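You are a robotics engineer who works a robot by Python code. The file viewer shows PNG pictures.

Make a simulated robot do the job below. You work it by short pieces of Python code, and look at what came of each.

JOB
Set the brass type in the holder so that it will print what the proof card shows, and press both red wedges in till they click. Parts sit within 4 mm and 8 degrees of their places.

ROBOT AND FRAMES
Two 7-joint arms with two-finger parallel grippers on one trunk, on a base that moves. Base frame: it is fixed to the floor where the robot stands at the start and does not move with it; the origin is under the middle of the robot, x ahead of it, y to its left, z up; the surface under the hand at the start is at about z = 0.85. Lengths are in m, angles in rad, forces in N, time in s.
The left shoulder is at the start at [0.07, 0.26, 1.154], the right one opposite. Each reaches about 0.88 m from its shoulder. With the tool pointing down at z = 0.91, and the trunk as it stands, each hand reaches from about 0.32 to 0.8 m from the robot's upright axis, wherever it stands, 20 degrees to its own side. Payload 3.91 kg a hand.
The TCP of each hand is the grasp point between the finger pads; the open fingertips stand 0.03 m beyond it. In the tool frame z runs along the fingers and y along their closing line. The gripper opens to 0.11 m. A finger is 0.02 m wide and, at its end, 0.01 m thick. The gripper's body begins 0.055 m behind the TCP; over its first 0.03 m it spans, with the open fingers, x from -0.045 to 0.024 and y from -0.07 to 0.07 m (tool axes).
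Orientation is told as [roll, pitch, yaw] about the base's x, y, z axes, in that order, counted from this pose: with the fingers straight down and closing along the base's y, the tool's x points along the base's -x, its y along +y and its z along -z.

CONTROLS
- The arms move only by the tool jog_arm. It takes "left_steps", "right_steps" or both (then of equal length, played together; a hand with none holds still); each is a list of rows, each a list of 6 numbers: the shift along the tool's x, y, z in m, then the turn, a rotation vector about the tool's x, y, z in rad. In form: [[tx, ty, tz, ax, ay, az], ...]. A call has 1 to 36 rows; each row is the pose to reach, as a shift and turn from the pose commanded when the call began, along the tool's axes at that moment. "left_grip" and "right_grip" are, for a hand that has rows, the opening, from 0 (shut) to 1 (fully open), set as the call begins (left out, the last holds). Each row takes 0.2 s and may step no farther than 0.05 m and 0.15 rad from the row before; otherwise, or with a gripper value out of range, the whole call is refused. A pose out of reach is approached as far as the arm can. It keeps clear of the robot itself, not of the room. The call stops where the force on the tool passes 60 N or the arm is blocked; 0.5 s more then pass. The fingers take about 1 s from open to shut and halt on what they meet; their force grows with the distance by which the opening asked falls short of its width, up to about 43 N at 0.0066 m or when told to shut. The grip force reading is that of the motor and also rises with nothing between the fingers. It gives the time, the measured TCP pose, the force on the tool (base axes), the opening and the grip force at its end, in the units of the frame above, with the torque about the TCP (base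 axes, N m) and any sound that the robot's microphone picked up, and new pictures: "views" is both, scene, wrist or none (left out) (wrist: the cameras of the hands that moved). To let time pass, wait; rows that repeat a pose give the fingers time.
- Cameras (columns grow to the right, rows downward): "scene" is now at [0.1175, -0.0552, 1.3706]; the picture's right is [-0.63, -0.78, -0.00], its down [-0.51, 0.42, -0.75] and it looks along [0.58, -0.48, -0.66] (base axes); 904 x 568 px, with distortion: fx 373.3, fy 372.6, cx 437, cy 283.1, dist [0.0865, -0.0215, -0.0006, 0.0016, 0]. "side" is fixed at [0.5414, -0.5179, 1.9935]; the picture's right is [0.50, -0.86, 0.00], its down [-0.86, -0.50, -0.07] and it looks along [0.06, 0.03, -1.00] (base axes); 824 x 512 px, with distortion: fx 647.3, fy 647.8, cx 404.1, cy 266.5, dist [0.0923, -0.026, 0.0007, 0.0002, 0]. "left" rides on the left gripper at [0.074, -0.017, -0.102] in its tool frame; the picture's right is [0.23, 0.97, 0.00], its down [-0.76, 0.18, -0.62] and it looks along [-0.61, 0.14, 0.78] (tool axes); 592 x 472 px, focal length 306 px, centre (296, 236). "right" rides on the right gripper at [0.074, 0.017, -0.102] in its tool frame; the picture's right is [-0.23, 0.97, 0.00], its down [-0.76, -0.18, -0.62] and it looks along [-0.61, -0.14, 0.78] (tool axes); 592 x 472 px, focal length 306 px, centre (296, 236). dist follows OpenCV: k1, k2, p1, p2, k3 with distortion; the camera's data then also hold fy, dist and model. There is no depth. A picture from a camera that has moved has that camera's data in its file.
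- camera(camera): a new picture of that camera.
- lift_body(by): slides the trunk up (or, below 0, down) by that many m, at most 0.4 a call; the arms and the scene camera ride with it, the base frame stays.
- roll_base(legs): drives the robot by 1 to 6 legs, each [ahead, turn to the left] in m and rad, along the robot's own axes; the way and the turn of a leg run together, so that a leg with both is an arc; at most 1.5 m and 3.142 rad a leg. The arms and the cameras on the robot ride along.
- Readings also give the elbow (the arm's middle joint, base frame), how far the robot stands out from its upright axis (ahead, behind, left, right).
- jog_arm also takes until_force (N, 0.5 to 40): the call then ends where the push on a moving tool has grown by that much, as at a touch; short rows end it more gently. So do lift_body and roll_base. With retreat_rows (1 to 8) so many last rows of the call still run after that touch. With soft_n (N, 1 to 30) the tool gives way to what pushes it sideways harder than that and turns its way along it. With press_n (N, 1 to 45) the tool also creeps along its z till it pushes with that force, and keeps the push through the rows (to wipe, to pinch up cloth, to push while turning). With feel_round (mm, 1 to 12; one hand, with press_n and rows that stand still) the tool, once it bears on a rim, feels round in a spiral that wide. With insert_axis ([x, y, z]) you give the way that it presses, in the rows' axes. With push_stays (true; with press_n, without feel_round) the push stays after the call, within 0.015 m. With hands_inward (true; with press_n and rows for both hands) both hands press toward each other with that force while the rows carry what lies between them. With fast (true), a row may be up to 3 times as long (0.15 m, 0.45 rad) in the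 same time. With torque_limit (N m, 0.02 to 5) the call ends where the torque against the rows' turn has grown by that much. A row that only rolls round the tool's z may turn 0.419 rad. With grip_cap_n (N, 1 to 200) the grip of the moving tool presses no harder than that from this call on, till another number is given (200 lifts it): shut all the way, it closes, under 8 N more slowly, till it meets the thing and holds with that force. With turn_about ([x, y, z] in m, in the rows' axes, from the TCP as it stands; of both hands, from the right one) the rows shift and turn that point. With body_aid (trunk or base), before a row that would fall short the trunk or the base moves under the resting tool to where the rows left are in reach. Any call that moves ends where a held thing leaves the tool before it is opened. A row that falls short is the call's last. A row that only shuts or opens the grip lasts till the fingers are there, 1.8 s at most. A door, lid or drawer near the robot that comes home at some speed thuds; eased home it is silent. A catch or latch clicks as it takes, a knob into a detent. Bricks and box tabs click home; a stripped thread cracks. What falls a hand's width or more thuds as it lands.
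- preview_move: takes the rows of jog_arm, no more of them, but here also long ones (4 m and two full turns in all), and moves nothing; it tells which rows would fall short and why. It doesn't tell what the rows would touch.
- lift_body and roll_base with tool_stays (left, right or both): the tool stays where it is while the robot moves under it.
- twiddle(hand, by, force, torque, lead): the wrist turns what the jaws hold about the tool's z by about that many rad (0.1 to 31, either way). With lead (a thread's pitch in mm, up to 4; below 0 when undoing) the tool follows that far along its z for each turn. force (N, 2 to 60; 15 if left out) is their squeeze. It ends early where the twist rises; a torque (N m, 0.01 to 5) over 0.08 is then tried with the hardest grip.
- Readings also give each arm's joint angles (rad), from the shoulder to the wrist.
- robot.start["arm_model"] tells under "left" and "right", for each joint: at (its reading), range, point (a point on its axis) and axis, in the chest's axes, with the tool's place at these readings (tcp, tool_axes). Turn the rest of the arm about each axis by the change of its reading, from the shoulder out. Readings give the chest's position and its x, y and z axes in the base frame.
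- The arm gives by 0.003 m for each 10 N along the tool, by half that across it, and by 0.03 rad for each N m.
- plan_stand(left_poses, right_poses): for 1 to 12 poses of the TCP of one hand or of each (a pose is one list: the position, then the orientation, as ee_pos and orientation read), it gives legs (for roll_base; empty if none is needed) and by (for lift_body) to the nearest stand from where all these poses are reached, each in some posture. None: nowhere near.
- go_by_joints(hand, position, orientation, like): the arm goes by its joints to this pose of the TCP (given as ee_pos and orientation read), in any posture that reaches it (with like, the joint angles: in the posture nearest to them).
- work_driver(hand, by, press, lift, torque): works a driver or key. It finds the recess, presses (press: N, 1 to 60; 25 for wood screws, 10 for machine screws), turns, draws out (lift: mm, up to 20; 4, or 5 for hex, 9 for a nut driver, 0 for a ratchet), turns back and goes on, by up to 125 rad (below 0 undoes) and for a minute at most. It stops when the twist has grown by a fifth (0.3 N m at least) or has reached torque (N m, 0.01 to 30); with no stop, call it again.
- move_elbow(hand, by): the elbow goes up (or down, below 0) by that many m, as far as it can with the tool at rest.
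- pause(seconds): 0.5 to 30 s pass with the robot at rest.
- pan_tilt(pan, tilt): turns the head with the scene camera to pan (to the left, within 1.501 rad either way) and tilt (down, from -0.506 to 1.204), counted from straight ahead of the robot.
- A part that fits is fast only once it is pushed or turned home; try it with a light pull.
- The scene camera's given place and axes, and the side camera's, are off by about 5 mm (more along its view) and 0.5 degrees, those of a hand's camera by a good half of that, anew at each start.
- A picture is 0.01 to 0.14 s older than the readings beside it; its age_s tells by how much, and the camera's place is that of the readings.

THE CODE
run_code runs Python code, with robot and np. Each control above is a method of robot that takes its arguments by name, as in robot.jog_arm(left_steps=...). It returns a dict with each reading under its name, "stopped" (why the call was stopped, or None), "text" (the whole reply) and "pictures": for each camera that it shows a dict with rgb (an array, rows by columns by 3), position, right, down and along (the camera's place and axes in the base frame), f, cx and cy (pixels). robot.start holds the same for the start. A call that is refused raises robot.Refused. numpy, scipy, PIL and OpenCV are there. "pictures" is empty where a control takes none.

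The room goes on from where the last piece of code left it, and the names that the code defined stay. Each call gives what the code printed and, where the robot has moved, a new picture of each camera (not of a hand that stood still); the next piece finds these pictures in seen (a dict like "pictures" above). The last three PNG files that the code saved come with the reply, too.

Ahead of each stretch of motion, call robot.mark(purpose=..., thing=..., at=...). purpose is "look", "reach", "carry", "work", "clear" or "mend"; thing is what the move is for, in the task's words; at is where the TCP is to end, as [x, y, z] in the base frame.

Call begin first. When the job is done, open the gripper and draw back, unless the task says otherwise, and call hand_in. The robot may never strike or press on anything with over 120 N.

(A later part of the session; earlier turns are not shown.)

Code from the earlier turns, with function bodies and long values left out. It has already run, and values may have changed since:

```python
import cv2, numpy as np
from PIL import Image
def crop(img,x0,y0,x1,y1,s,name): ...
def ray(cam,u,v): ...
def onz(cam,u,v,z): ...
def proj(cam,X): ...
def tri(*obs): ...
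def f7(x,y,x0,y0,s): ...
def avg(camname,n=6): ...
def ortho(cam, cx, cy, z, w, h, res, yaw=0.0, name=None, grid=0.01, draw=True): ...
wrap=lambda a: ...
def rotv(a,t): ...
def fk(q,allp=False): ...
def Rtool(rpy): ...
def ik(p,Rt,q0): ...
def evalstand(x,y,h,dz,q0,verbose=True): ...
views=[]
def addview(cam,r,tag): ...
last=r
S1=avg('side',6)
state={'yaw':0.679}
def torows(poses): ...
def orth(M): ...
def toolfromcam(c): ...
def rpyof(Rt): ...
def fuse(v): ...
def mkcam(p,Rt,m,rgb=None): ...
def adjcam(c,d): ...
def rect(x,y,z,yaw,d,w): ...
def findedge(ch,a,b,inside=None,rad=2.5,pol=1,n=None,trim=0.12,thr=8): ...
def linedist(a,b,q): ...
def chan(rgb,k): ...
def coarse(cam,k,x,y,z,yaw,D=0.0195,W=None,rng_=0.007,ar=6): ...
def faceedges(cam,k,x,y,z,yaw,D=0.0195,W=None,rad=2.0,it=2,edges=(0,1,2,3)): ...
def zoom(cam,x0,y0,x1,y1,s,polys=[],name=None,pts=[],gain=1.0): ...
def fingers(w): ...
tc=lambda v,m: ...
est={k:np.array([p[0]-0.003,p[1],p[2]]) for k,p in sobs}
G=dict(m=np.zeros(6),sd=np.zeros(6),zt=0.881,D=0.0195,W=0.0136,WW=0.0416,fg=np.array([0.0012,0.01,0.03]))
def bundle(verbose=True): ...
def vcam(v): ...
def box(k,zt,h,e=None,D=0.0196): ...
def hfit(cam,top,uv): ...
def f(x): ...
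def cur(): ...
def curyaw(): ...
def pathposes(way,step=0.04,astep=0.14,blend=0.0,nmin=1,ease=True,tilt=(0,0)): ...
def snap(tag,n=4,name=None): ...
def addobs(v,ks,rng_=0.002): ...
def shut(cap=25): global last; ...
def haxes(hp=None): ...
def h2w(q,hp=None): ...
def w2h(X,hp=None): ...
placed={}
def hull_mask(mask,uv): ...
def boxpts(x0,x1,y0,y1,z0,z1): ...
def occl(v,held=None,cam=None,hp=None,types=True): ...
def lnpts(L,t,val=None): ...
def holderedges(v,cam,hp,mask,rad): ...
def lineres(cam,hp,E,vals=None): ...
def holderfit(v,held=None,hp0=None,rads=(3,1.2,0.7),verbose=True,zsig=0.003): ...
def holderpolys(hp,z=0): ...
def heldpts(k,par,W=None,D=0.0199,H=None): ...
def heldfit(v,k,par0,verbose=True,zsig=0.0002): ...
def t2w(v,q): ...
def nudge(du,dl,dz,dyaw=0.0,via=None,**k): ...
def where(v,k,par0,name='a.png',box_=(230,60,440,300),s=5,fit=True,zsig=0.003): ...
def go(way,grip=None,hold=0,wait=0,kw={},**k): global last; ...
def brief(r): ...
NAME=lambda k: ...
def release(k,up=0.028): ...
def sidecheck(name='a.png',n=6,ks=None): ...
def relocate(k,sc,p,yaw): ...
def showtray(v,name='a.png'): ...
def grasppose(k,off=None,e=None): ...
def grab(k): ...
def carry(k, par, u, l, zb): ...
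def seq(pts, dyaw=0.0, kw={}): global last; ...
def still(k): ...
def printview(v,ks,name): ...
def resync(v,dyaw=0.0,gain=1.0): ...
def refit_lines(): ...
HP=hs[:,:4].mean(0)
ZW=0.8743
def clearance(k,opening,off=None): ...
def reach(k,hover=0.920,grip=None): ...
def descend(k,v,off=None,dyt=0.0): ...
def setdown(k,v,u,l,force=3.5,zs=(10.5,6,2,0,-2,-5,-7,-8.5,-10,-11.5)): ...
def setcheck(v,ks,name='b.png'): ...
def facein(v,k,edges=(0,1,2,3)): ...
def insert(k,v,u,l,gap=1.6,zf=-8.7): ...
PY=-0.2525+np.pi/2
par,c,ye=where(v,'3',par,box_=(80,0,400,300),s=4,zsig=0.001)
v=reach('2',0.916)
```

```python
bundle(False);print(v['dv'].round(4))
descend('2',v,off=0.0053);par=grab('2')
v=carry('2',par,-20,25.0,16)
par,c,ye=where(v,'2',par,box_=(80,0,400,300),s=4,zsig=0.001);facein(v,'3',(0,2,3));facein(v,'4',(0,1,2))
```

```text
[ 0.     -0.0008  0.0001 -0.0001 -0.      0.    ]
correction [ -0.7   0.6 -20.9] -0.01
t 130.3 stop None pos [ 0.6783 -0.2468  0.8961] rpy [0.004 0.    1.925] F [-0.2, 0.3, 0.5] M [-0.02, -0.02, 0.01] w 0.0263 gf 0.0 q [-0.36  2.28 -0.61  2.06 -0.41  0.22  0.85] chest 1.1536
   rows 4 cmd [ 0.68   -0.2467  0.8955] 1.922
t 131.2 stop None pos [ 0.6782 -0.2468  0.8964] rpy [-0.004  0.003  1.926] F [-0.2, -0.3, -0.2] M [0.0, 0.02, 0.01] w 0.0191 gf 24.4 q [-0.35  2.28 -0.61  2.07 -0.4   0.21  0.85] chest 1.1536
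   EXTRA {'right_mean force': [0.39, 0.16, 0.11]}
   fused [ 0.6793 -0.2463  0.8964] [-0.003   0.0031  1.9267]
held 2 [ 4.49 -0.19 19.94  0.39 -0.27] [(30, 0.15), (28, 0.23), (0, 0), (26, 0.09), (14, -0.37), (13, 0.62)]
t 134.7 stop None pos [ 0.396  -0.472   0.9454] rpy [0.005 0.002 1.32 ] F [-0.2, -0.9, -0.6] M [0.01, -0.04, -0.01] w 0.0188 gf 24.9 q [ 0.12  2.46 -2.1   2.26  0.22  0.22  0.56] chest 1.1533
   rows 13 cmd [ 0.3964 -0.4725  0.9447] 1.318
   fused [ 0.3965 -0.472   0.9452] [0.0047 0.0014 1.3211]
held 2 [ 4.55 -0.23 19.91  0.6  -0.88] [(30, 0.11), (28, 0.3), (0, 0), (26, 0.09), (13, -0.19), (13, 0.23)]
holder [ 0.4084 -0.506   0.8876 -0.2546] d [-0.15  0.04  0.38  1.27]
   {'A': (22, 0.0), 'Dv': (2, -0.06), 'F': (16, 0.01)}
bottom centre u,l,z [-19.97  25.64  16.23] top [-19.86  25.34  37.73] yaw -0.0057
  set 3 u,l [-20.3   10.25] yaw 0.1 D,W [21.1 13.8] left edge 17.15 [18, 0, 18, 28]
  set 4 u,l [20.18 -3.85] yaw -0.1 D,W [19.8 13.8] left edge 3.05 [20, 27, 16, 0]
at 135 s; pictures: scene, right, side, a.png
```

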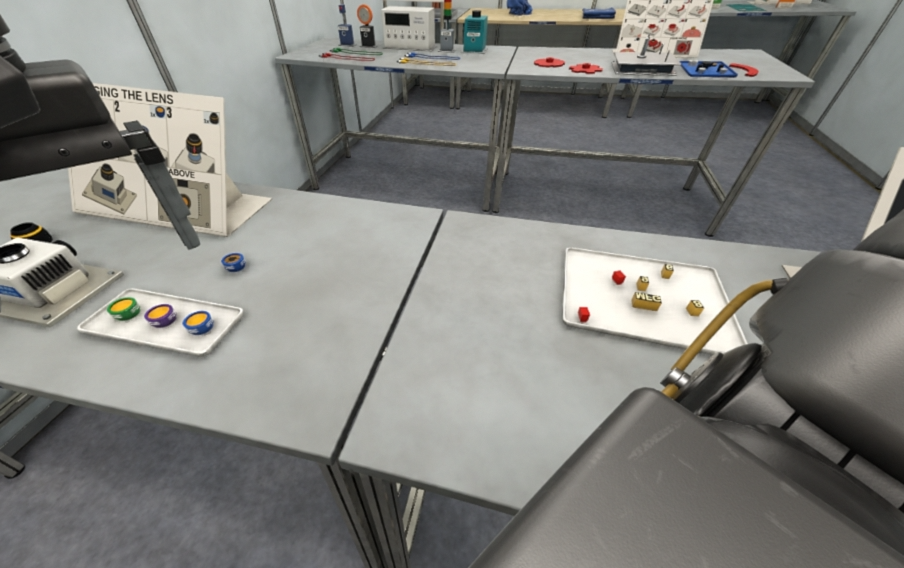

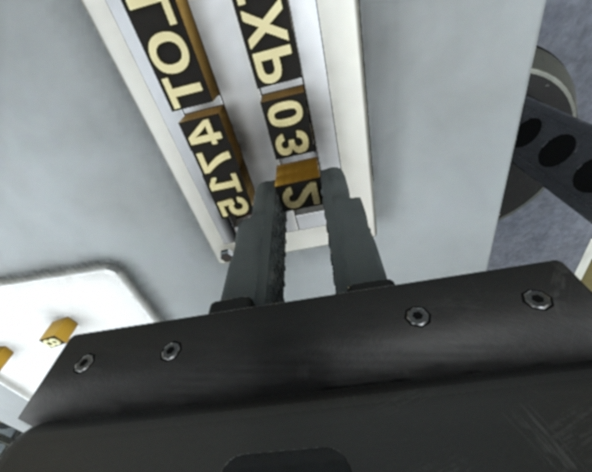

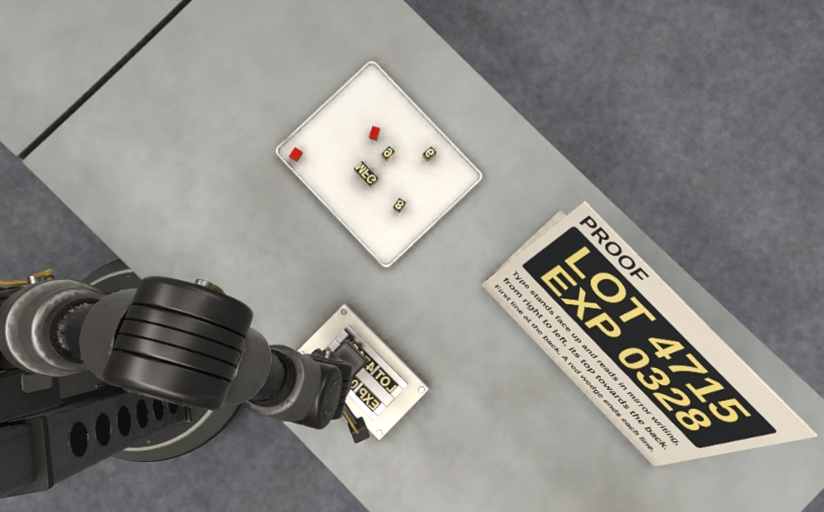

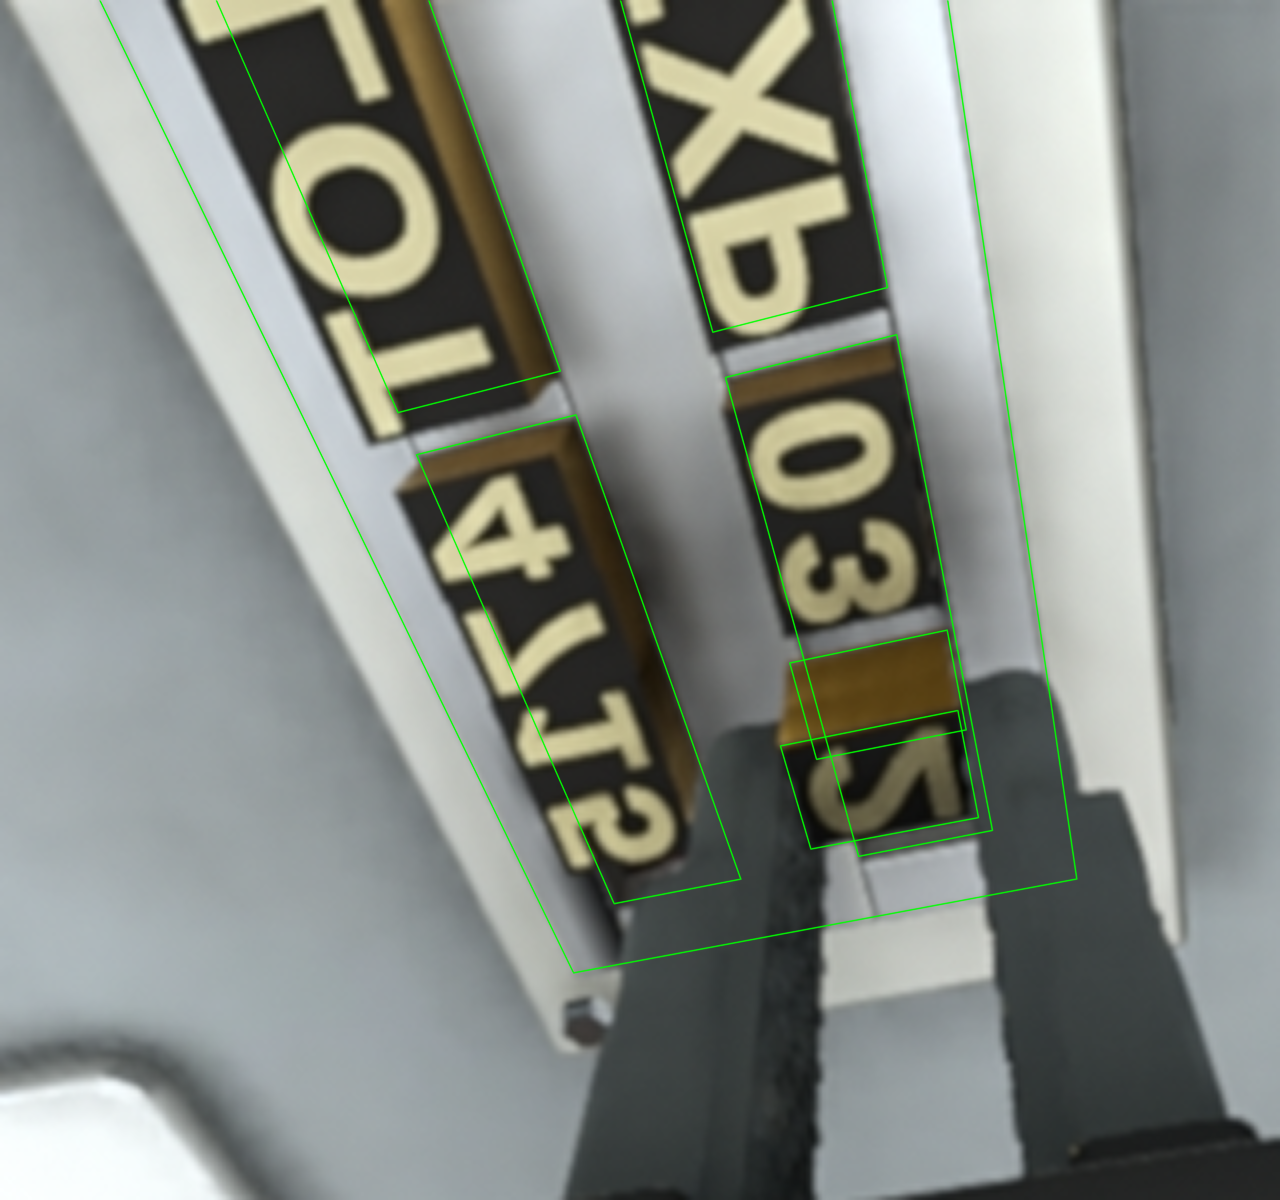

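```python
v['yawerr']*=0.4
v2=insert('2',v,-20.25,24.15,gap=1.6)
```

```text
t 138.0 stop stopped in row 14 (right hand): the force on the tool changed by as much as was asked; the commanded pose now lies on the row's line, as far along as the tool got pos [ 0.3947 -0.4739  0.9205] rpy [-0.003 -0.001  1.319] F [0.4, 0.1, -1.1] M [0.03, -0.01, 0.01] w 0.0188 gf 24.5 q [ 0.17  2.39 -2.13  2.25  0.22  0.15  0.56] chest 1.1533
rows 14
   fused [ 0.3953 -0.4735  0.9197] [-0.0028 -0.0015  1.3204]
holder [ 0.4075 -0.5058  0.8877 -0.2538] d [-0.99  0.26  0.43  2.07]
   {'A': (25, -0.01), 'Dv': (2, 0.02), 'F': (13, -0.01), 'K': (2, 0.0)}
bottom centre u,l,z [-19.61  24.04  -9.32] top [-19.67  23.68  12.18] yaw -0.0071
at 138 s; pictures: scene, right, side, a.png
```

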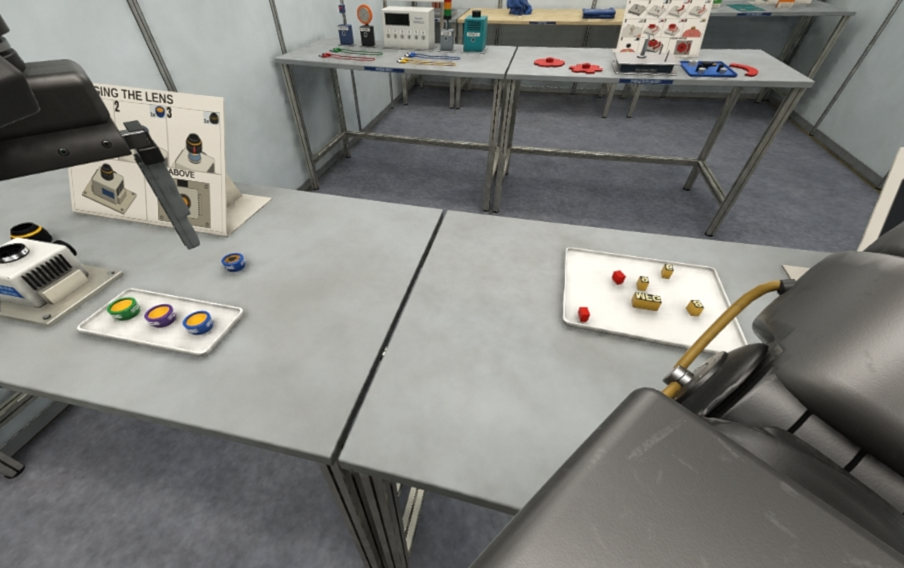

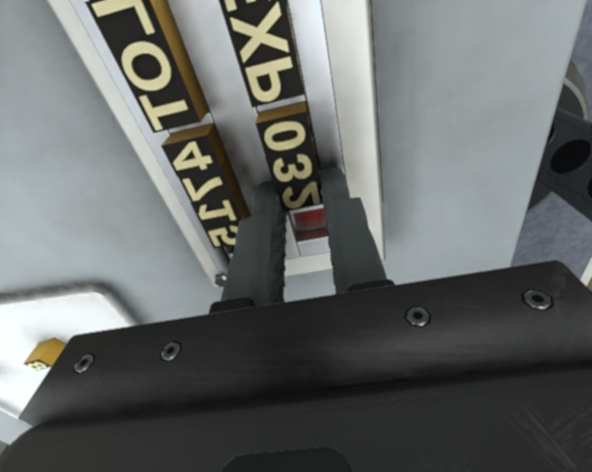

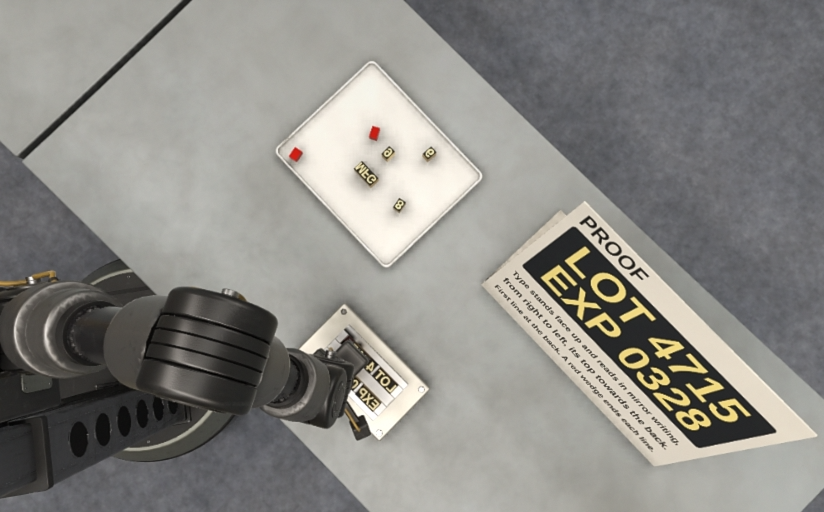

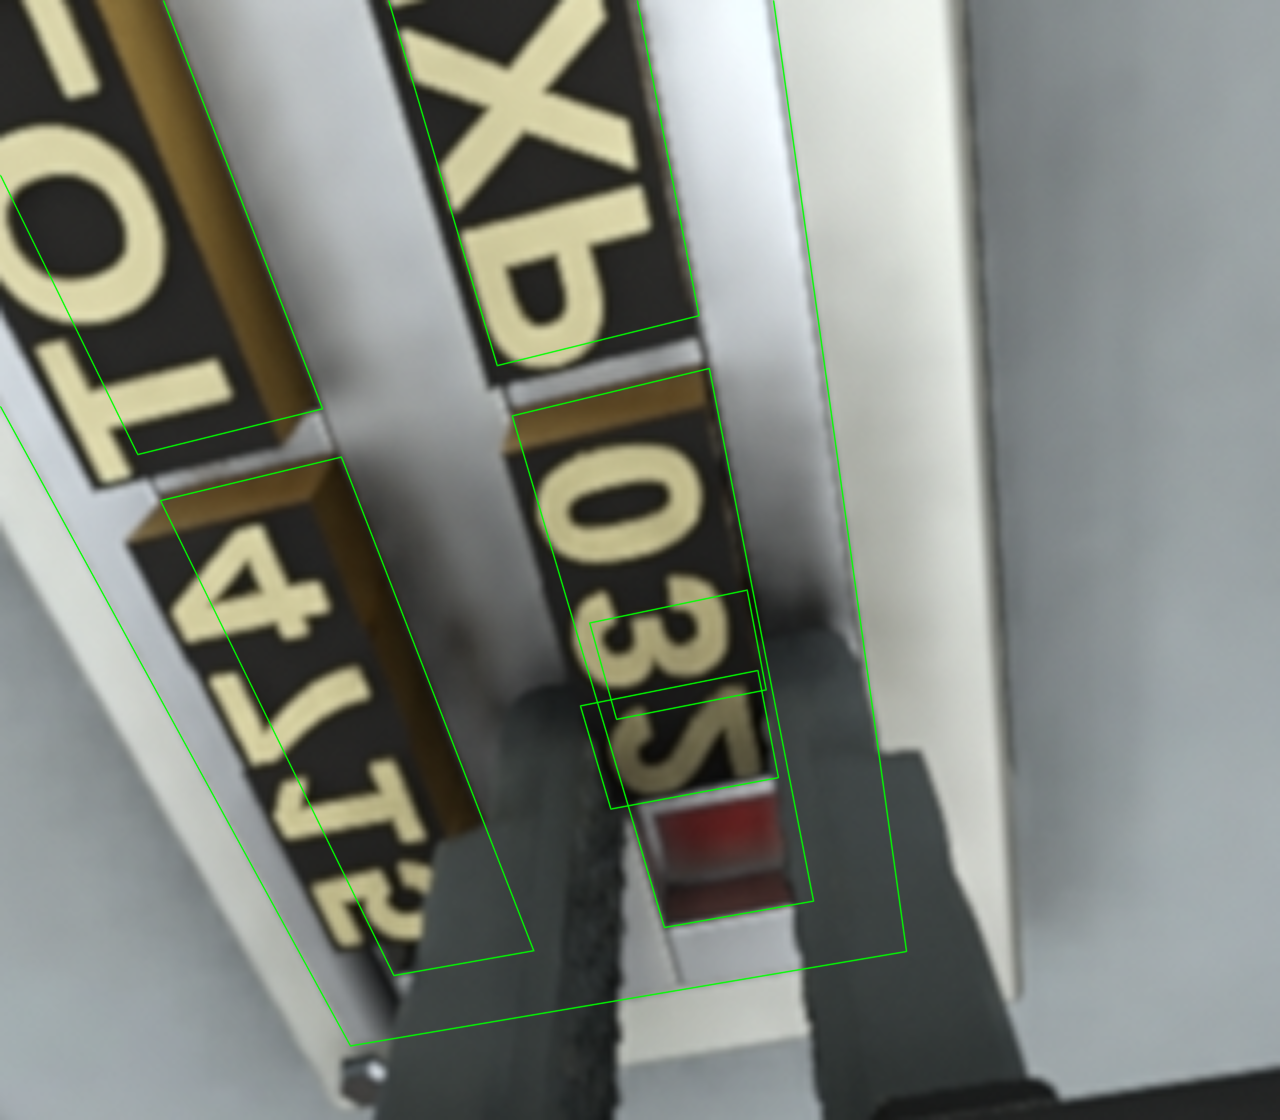

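```python
release('2');placed['2']=(-20,23.3)
v=snap('2left',3);setcheck(v,placed);facein(v,'2',(0,2,3));facein(v,'4',(0,1,2));resync(v,0,0.6)
still('8');print(clearance('8',0.026))
v=reach('8',0.916);addobs(v,['8']);showtray(v);printview(v,['8'],'c.png')
```

```text
t 139.9 stop None pos [ 0.3967 -0.474   0.9486] rpy [-0.003  0.001  1.319] F [0.3, -0.8, 0.1] M [0.0, -0.02, -0.01] w 0.0266 gf 0.3 q [ 0.1   2.45 -2.12  2.26  0.26  0.22  0.56] chest 1.1533
   rows 5 cmd [ 0.3957 -0.474   0.9471] 1.318
   fused [ 0.3973 -0.474   0.9488] [-0.0029  0.      1.3191]
  set 2 u,l [-19.88  23.43] yaw 0.1 D,W [19.5 13.8] left edge 30.33 [16, 0, 13, 24]
  set 4 u,l [20.2  -4.74] yaw -0.2 D,W [19.8 13.8] left edge 2.16 [19, 26, 8, 0]
8 [ 0.6895 -0.4182 -0.0907  0.0213  0.0154] d [-0.1 -0.1 -1. ] [5, 8, 5, 8] 0.15
{}
t 145.5 stop None pos [ 0.6884 -0.4243  0.9162] rpy [ 0.006 -0.004 -1.638] F [0.0, 0.2, -0.2] M [-0.01, 0.02, -0.02] w 0.0266 gf 0.1 q [-0.6   2.35 -1.26  1.74  0.41  0.46 -1.97] chest 1.1539
   rows 25 cmd [ 0.6892 -0.4231  0.916 ] 4.64
   fused [ 0.6874 -0.4238  0.9159] [ 0.0044 -0.0047 -1.6373]
   8hover 8 77 [ 0.6889 -0.4186 -0.0693  0.0194  0.0135] d [-0.69 -0.54  0.18] [16, 25, 16, 26] 0.13
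at 145 s; pictures: scene, right, side, b.png, a.png, c.png
```

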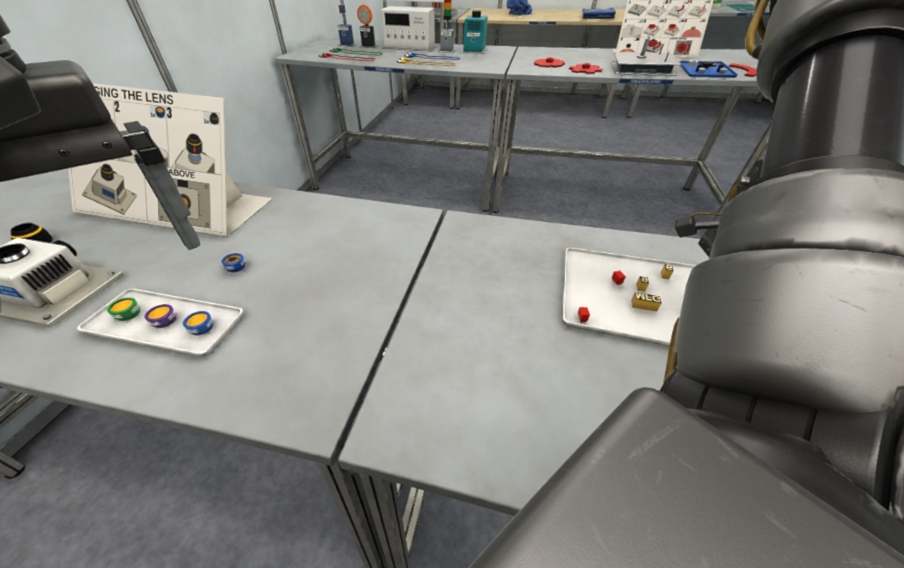

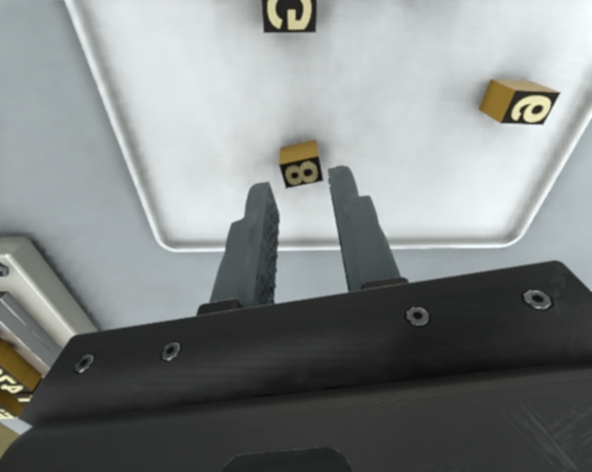

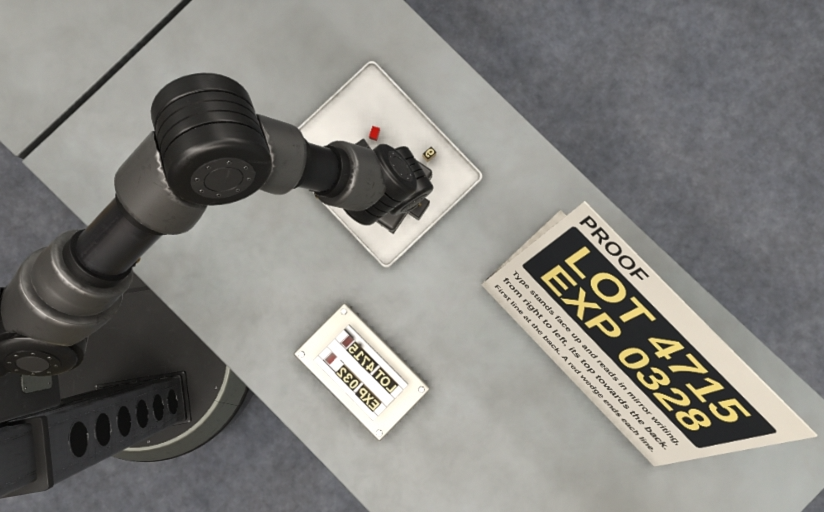

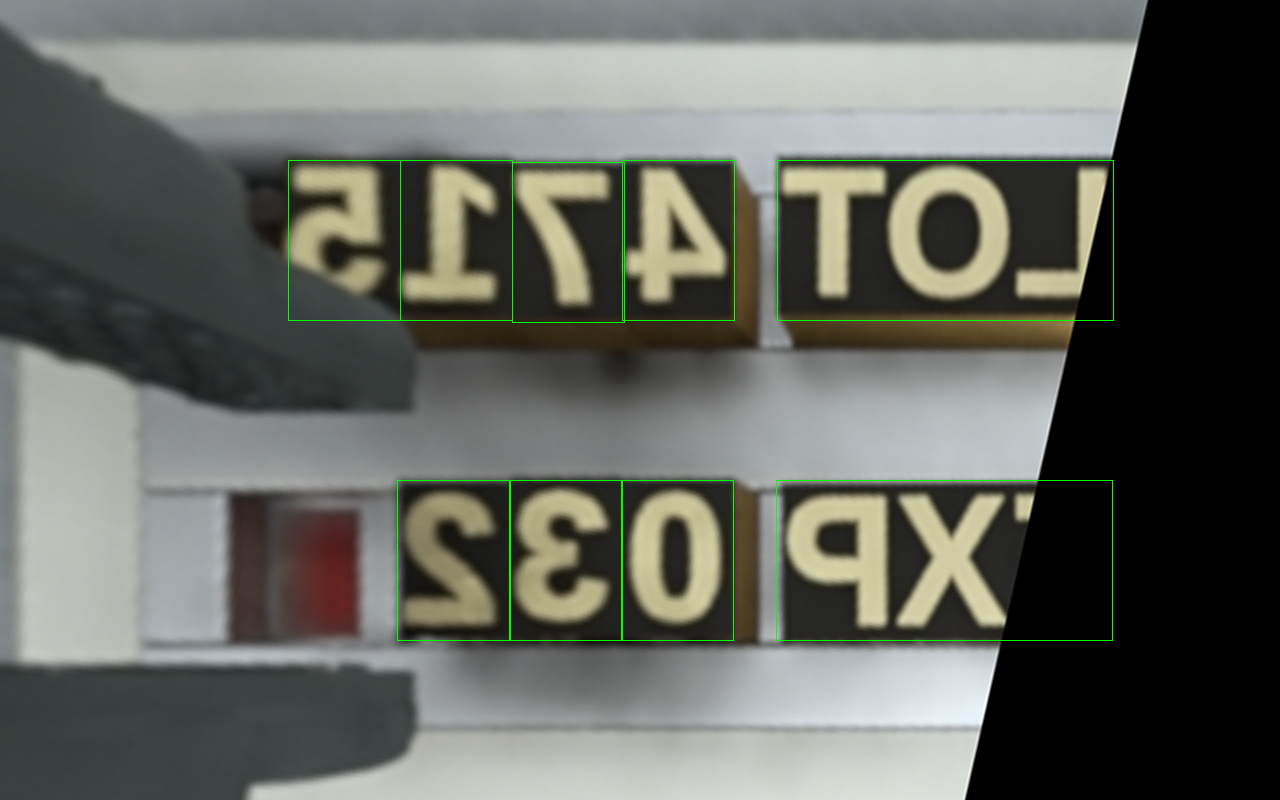

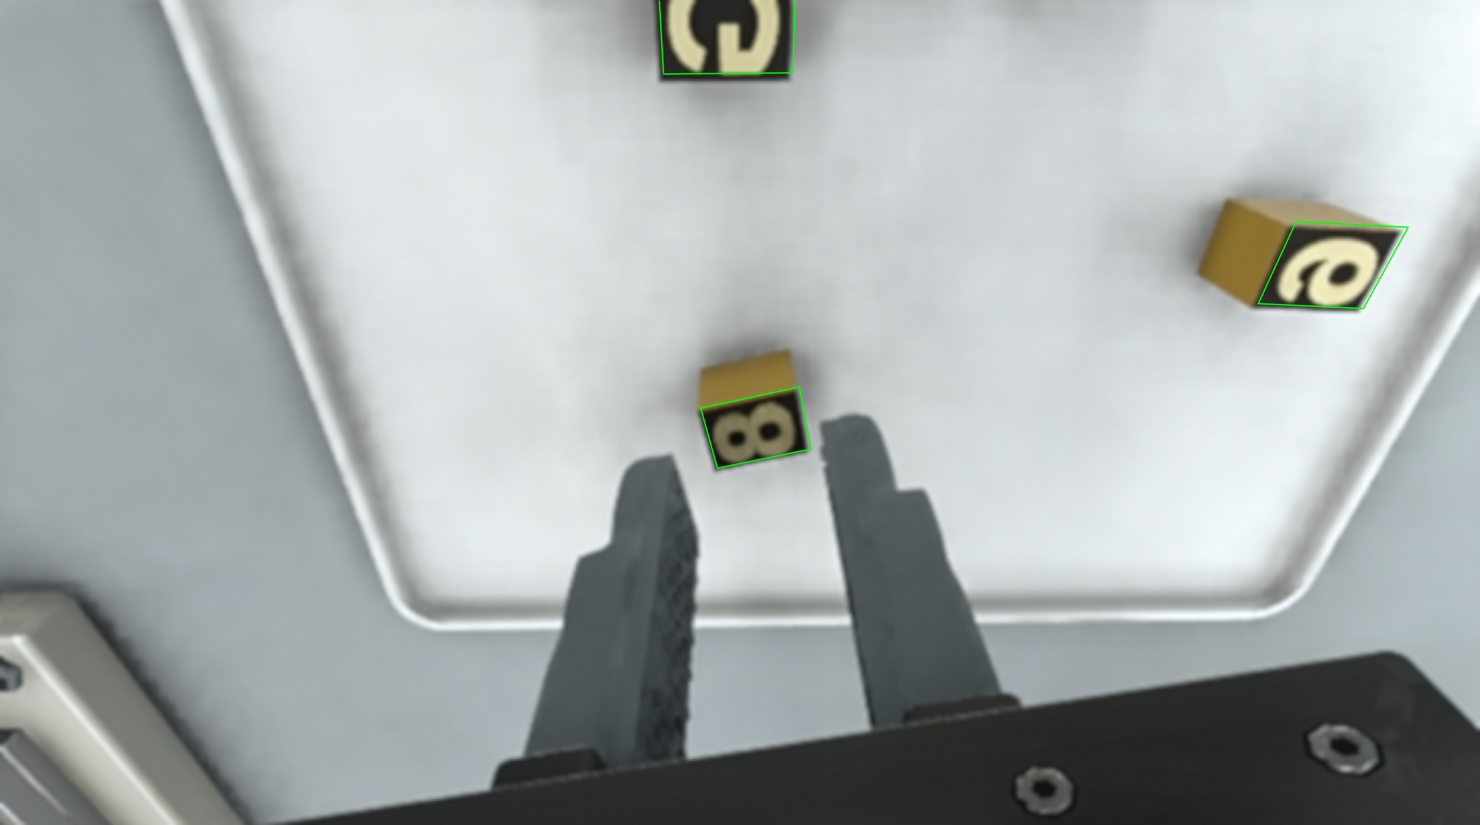

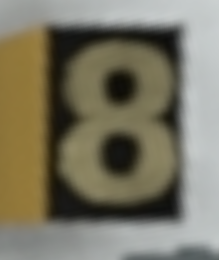

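```python
addobs(v,['9']);bundle(False);print(v['dv'].round(4),last['right_elbow'])
descend('8',v,off=0.0053);par=grab('8')
def carry(k,par,u,l,zb,H=None):
    Rt=Rtool([0,0,PY]);off=Rt@heldpts(k,par,H=H)[4:].mean(0)
    t=h2w([u,l,zb])-off;fin=h2w([u,l,-9.2])-off
    p=state['p'];y0=curyaw();a=p.copy();a[2]=0.925;a2=p+(t-p)*0.12;a2[2]=0.962;b=p+(t-p)*0.92;b[2]=0.964
    way=[(a,y0),(a2,y0+(PY-y0)*0.12),(b,y0+(PY-y0)*0.94),(t,PY)]
    r=robot.preview_move(right_steps=torows(pathposes(way,blend=0.025)[0]+[(fin,Rt)]));print(r['text']);assert 'every row' in r['text']
    robot.mark(purpose='carry',thing=NAME(k),at=[round(float(a),4) for a in fin])
    go(way,blend=0.025)
    return snap(k+'over')
v=carry('8',par,-20,39.0,16)
par,c,ye=where(v,'8',par,box_=(80,0,400,300),s=4,zsig=0.001);facein(v,'2',(0,2,3));facein(v,'4',(0,1,2));print(last['right_elbow'])
```

```text
8hover 9 63 [ 0.7935 -0.4183 -0.3397  0.0196  0.0136] d [-0.94 -0.45  0.19] [24, 28, 23, 29] 0.15
[ 0.0006  0.0006  0.0004  0.     -0.0001 -0.0001] [0.5869, -0.2676, 1.3524]
correction [  1.1  -0.3 -20.8] -0.003
t 146.7 stop None pos [ 0.6877 -0.4232  0.8952] rpy [ 0.006 -0.004 -1.64 ] F [-0.7, -0.1, 0.3] M [-0.03, 0.01, 0.01] w 0.0266 gf 0.1 q [-0.63  2.31 -1.22  1.72  0.39  0.43 -1.97] chest 1.1539
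   rows 4 cmd [ 0.6891 -0.4235  0.8955] 4.637
t 147.6 stop None pos [ 0.6875 -0.4235  0.8957] rpy [ 0.005 -0.004 -1.646] F [-0.2, 0.2, 0.6] M [0.02, 0.02, -0.01] w 0.0193 gf 24.3 q [-0.62  2.31 -1.22  1.72  0.39  0.43 -1.97] chest 1.1539
   EXTRA {'right_mean force': [0.22, 0.1, 0.5]}
   fused [ 0.6878 -0.423   0.8957] [ 0.0042 -0.0036 -1.6456]
held 8 [ 5.34 -0.24 19.76  0.34  0.01] [(30, 0.25), (28, 0.37), (0, 0), (26, 0.15), (14, -0.25), (13, 0.35)]
every row is in reach
t 153.3 stop None pos [ 0.4004 -0.4588  0.9452] rpy [ 0.    -0.001  1.316] F [-0.2, 0.7, -0.6] M [-0.01, 0.0, 0.0] w 0.019 gf 25.1 q [ 0.03  2.43 -2.1   2.3   0.32  0.18  0.58] chest 1.153
   rows 26 cmd [ 0.4001 -0.458   0.9445] 1.318
   fused [ 0.401  -0.4582  0.9438] [0.0003 0.0002 1.3173]
held 8 [ 5.38 -0.16 19.81  0.34 -0.84] [(30, 0.25), (28, 0.38), (0, 0), (26, 0.13), (13, -0.12), (13, 0.21)]
holder [ 0.4092 -0.5062  0.8876 -0.2565] d [ 0.69 -0.17  0.33 -0.66]
   {'A': (18, -0.01), 'F': (14, -0.01)}
bottom centre u,l,z [-19.93  39.25  14.98] top [-19.93  38.94  36.48] yaw -0.0029
  set 2 u,l [-20.52  23.15] yaw 0.2 D,W [20.8 13.8] left edge 30.05 [18, 0, 16, 27]
  set 4 u,l [20.22 -5.03] yaw 0.0 D,W [19.7 13.8] left edge 1.87 [23, 29, 23, 0]
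[0.4407, -0.3562, 1.4216]
at 153 s; pictures: scene, right, side, a.png
```

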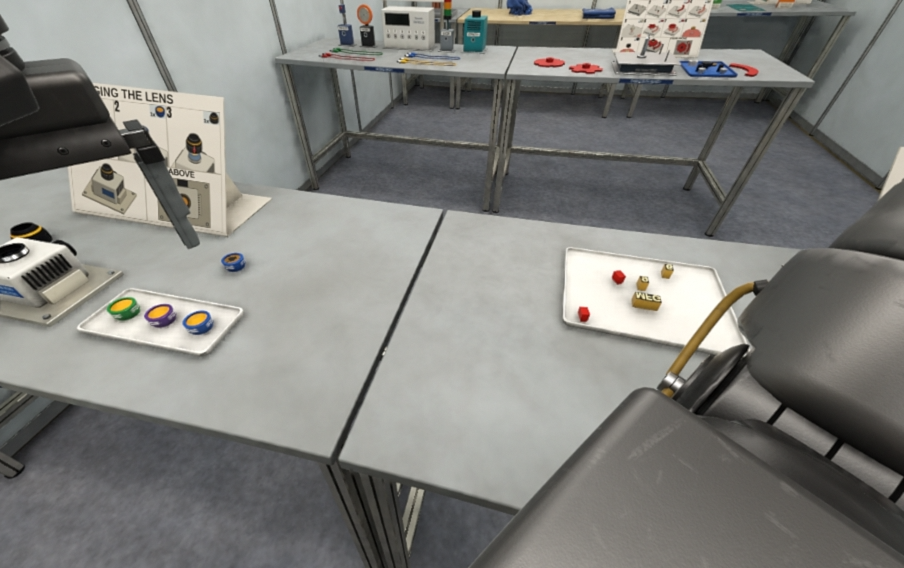

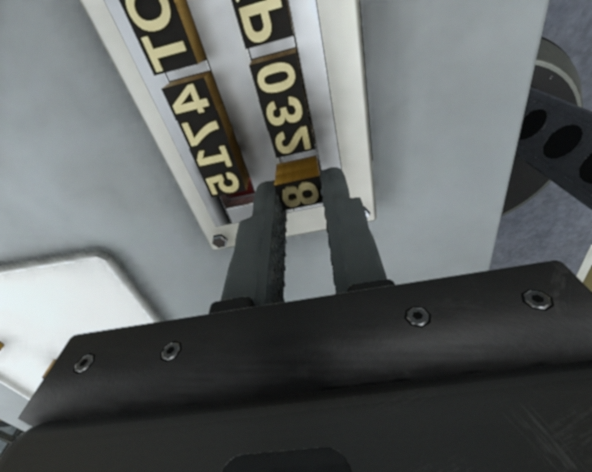

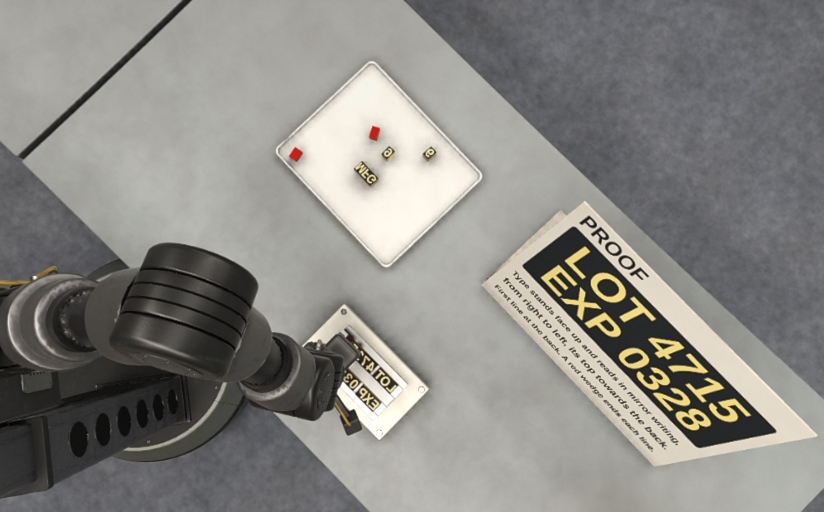

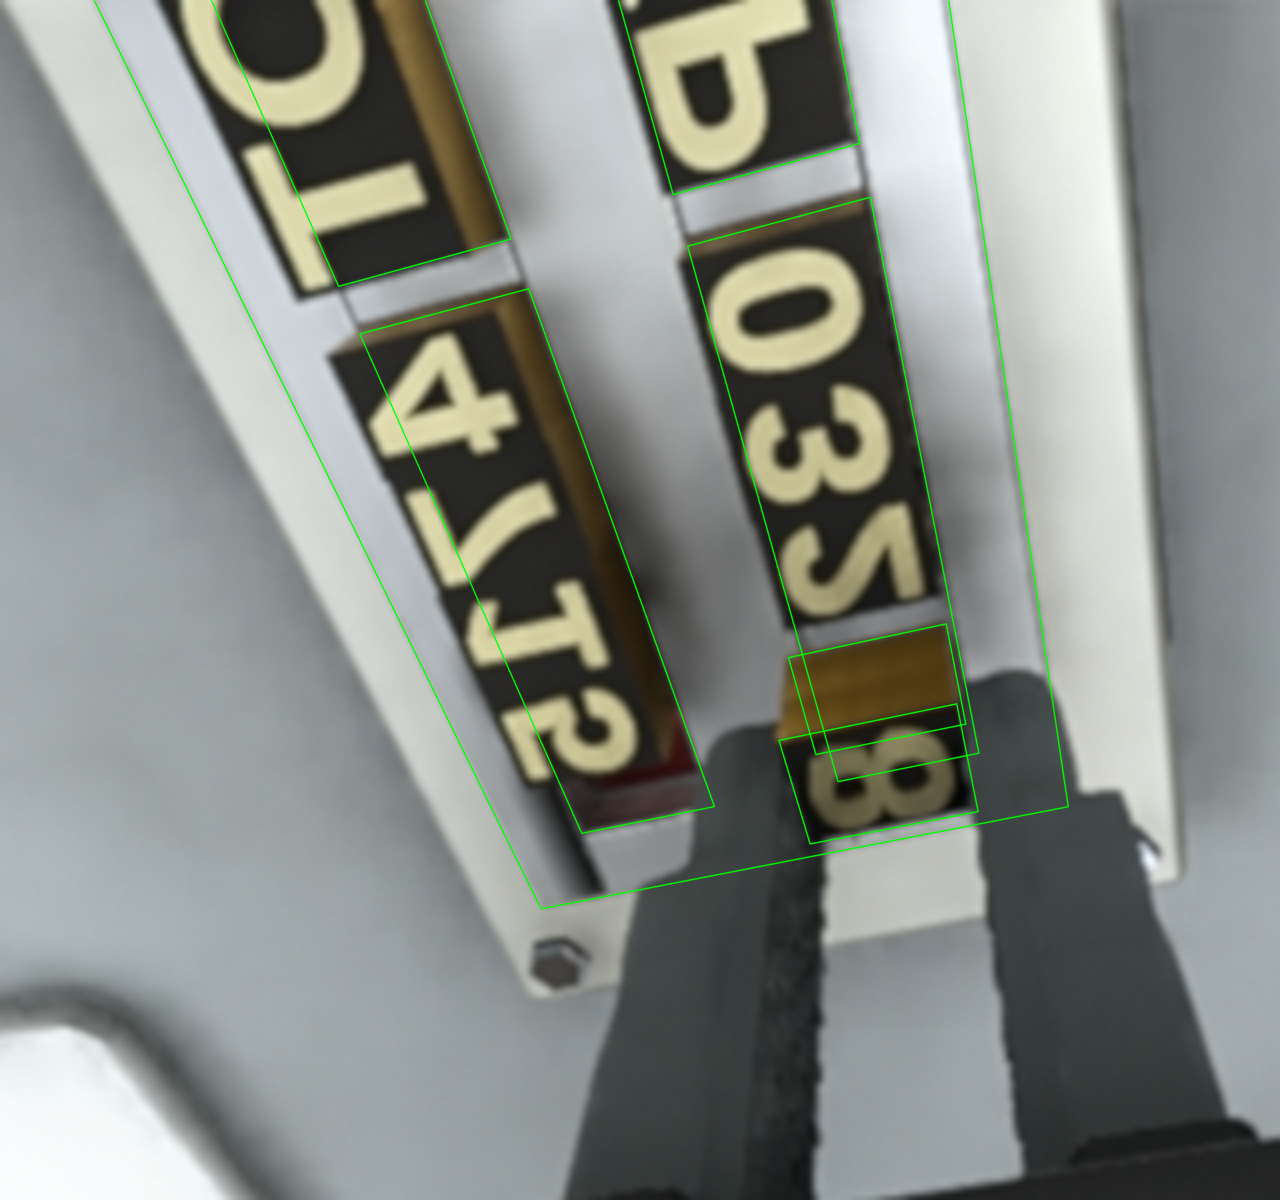

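```python
v['yawerr']*=0.4
v2=insert('8',v,-20.2,37.1,gap=1.6)
sc=adjcam(avg('side',6),G['sd']);SC=adjcam(S1,G['sd'])
a=ortho(SC,0.73,-0.30,ZW,0.24,0.2,0.0003,yaw=HP[3]);b=ortho(sc,0.73,-0.30,ZW,0.24,0.2,0.0003,yaw=HP[3]);Image.fromarray(np.hstack([a,b])).save('b.png')
```

```text
t 156.5 stop stopped in row 13 (right hand): the force on the tool changed by as much as was asked; the commanded pose now lies on the row's line, as far along as the tool got pos [ 0.3994 -0.4596  0.9197] rpy [ 0.002 -0.001  1.318] F [0.8, 1.5, -0.7] M [0.03, -0.03, 0.02] w 0.019 gf 25.1 q [ 0.06  2.36 -2.11  2.29  0.31  0.12  0.58] chest 1.153
rows 14
   fused [ 0.3999 -0.4595  0.9199] [ 0.0016 -0.0008  1.3186]
holder [ 0.4086 -0.5059  0.8878 -0.2546] d [0.09 0.09 0.59 1.2 ]
   {'A': (27, 0.01), 'Dv': (1, 0.0), 'F': (13, 0.02), 'K': (3, -0.0)}
bottom centre u,l,z [-20.03  37.74  -9.22] top [-20.    37.41  12.28] yaw -0.0035
at 156 s; pictures: scene, right, side, a.png, b.png
```

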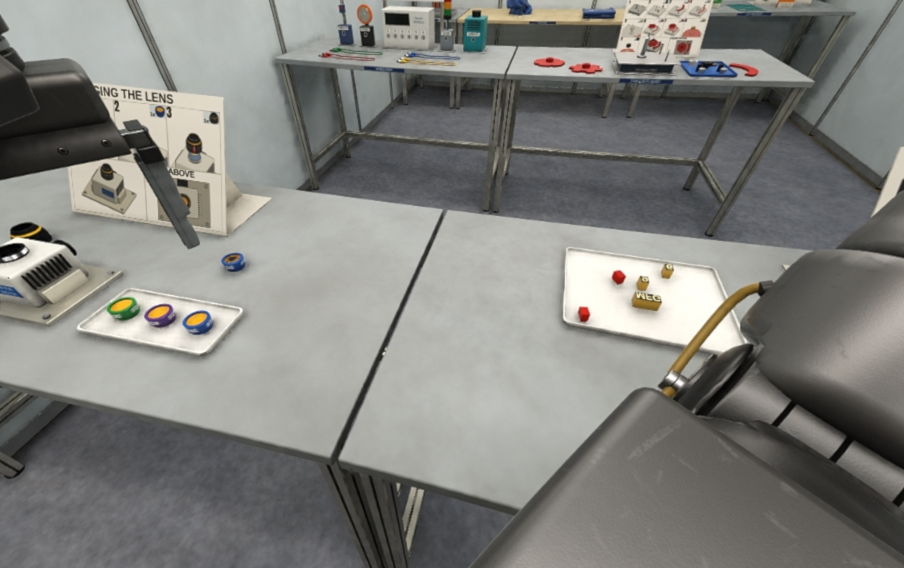

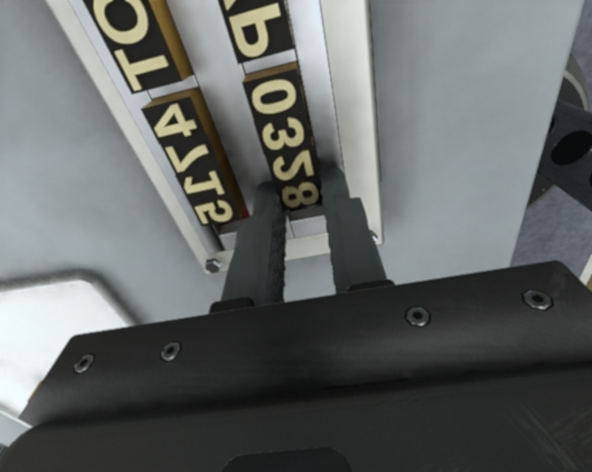

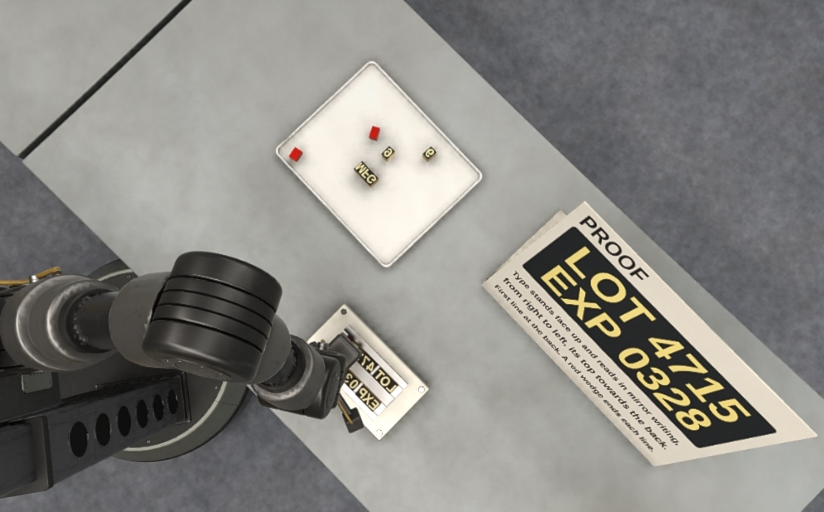

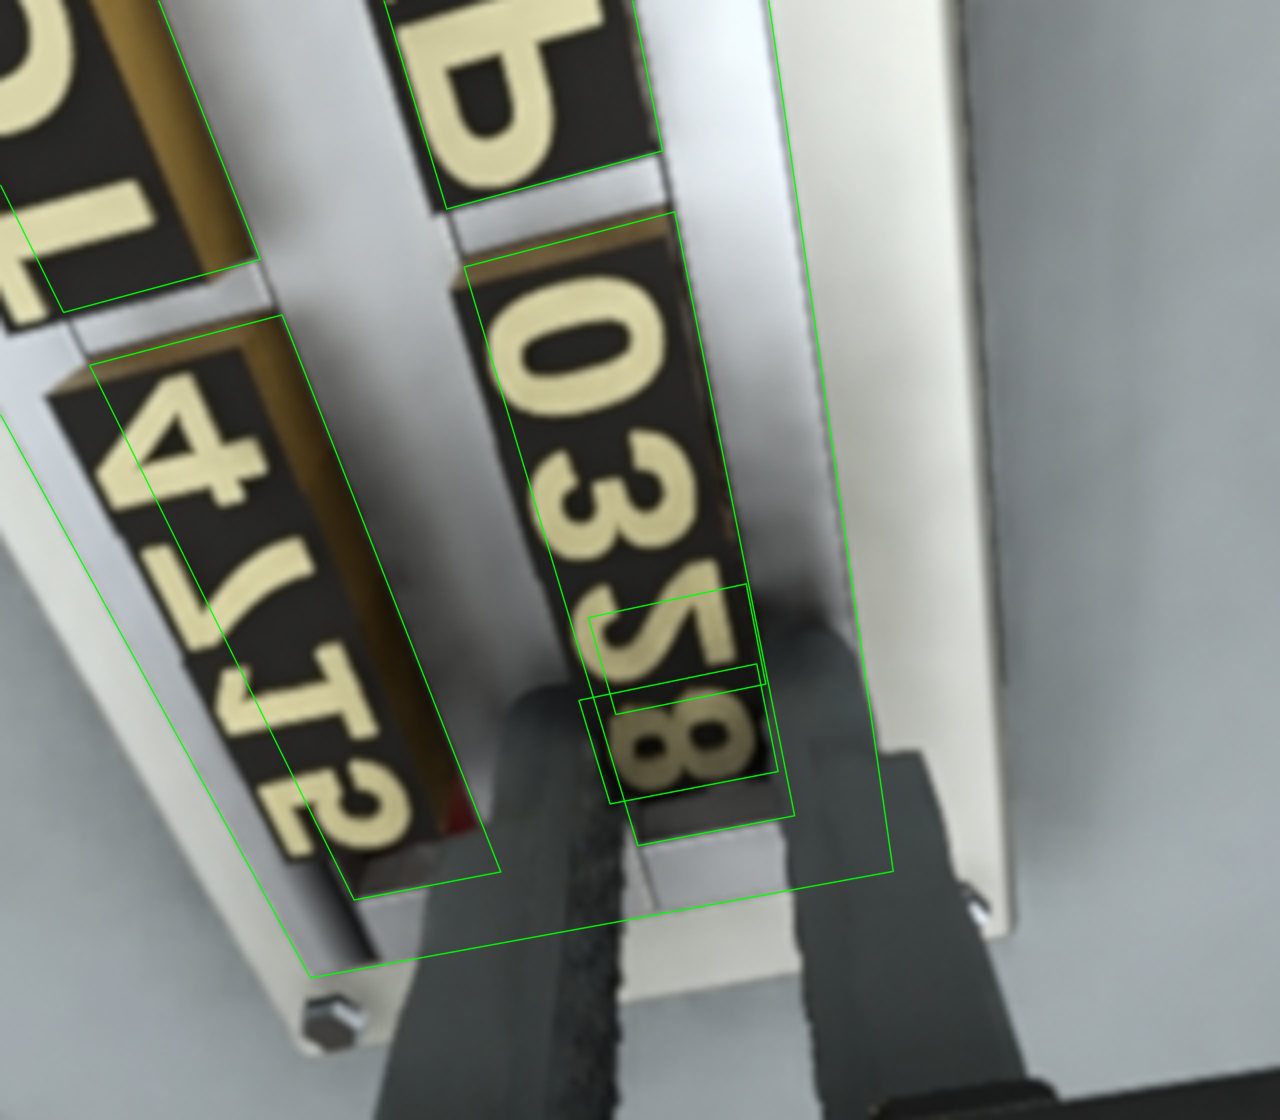

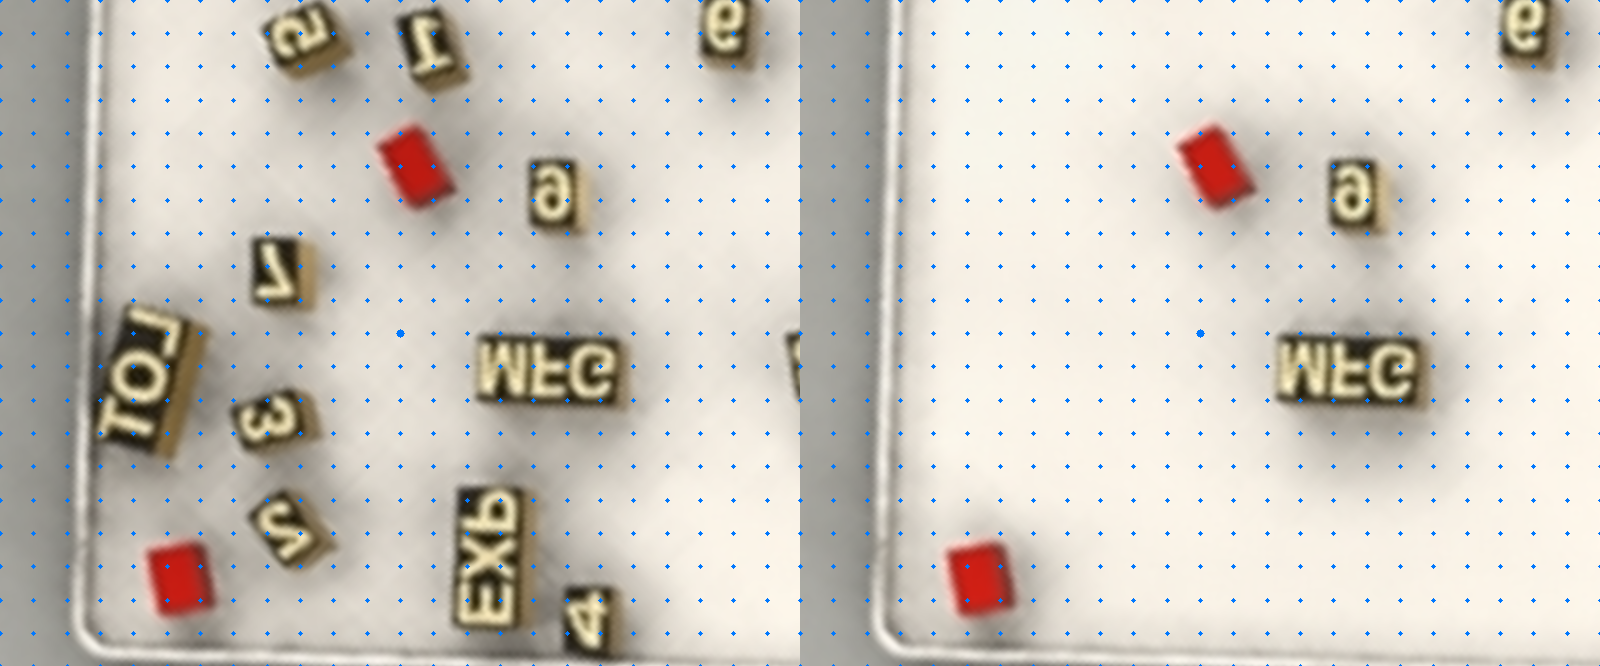

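```python
V={w['tag']:w for w in views};ims=[]
for tag,k in [('7hover','w1'),('EXPhover','w1'),('2hover','w1'),('0hover','w2'),('1hover','w2'),('5hover','w2')]:
    cam=vcam(V[tag]);e=est[k];c=proj(cam,[e[0],e[1],ZW-0.01])[0].round().astype(int)
    x0=min(max(c[0]-36,0),520);y0=max(c[1]-36,0)
    ims.append(zoom(cam,x0,y0,x0+72,y0+72,7,[rect(e[0],e[1],z,e[2],0.0198,0.0138) for z in(ZW,0.8544)],gain=1.35))
Image.fromarray(np.vstack([np.hstack(ims[:3]),np.hstack(ims[3:])])).save('a.png')
```

```text
at 156 s; pictures: a.png
```

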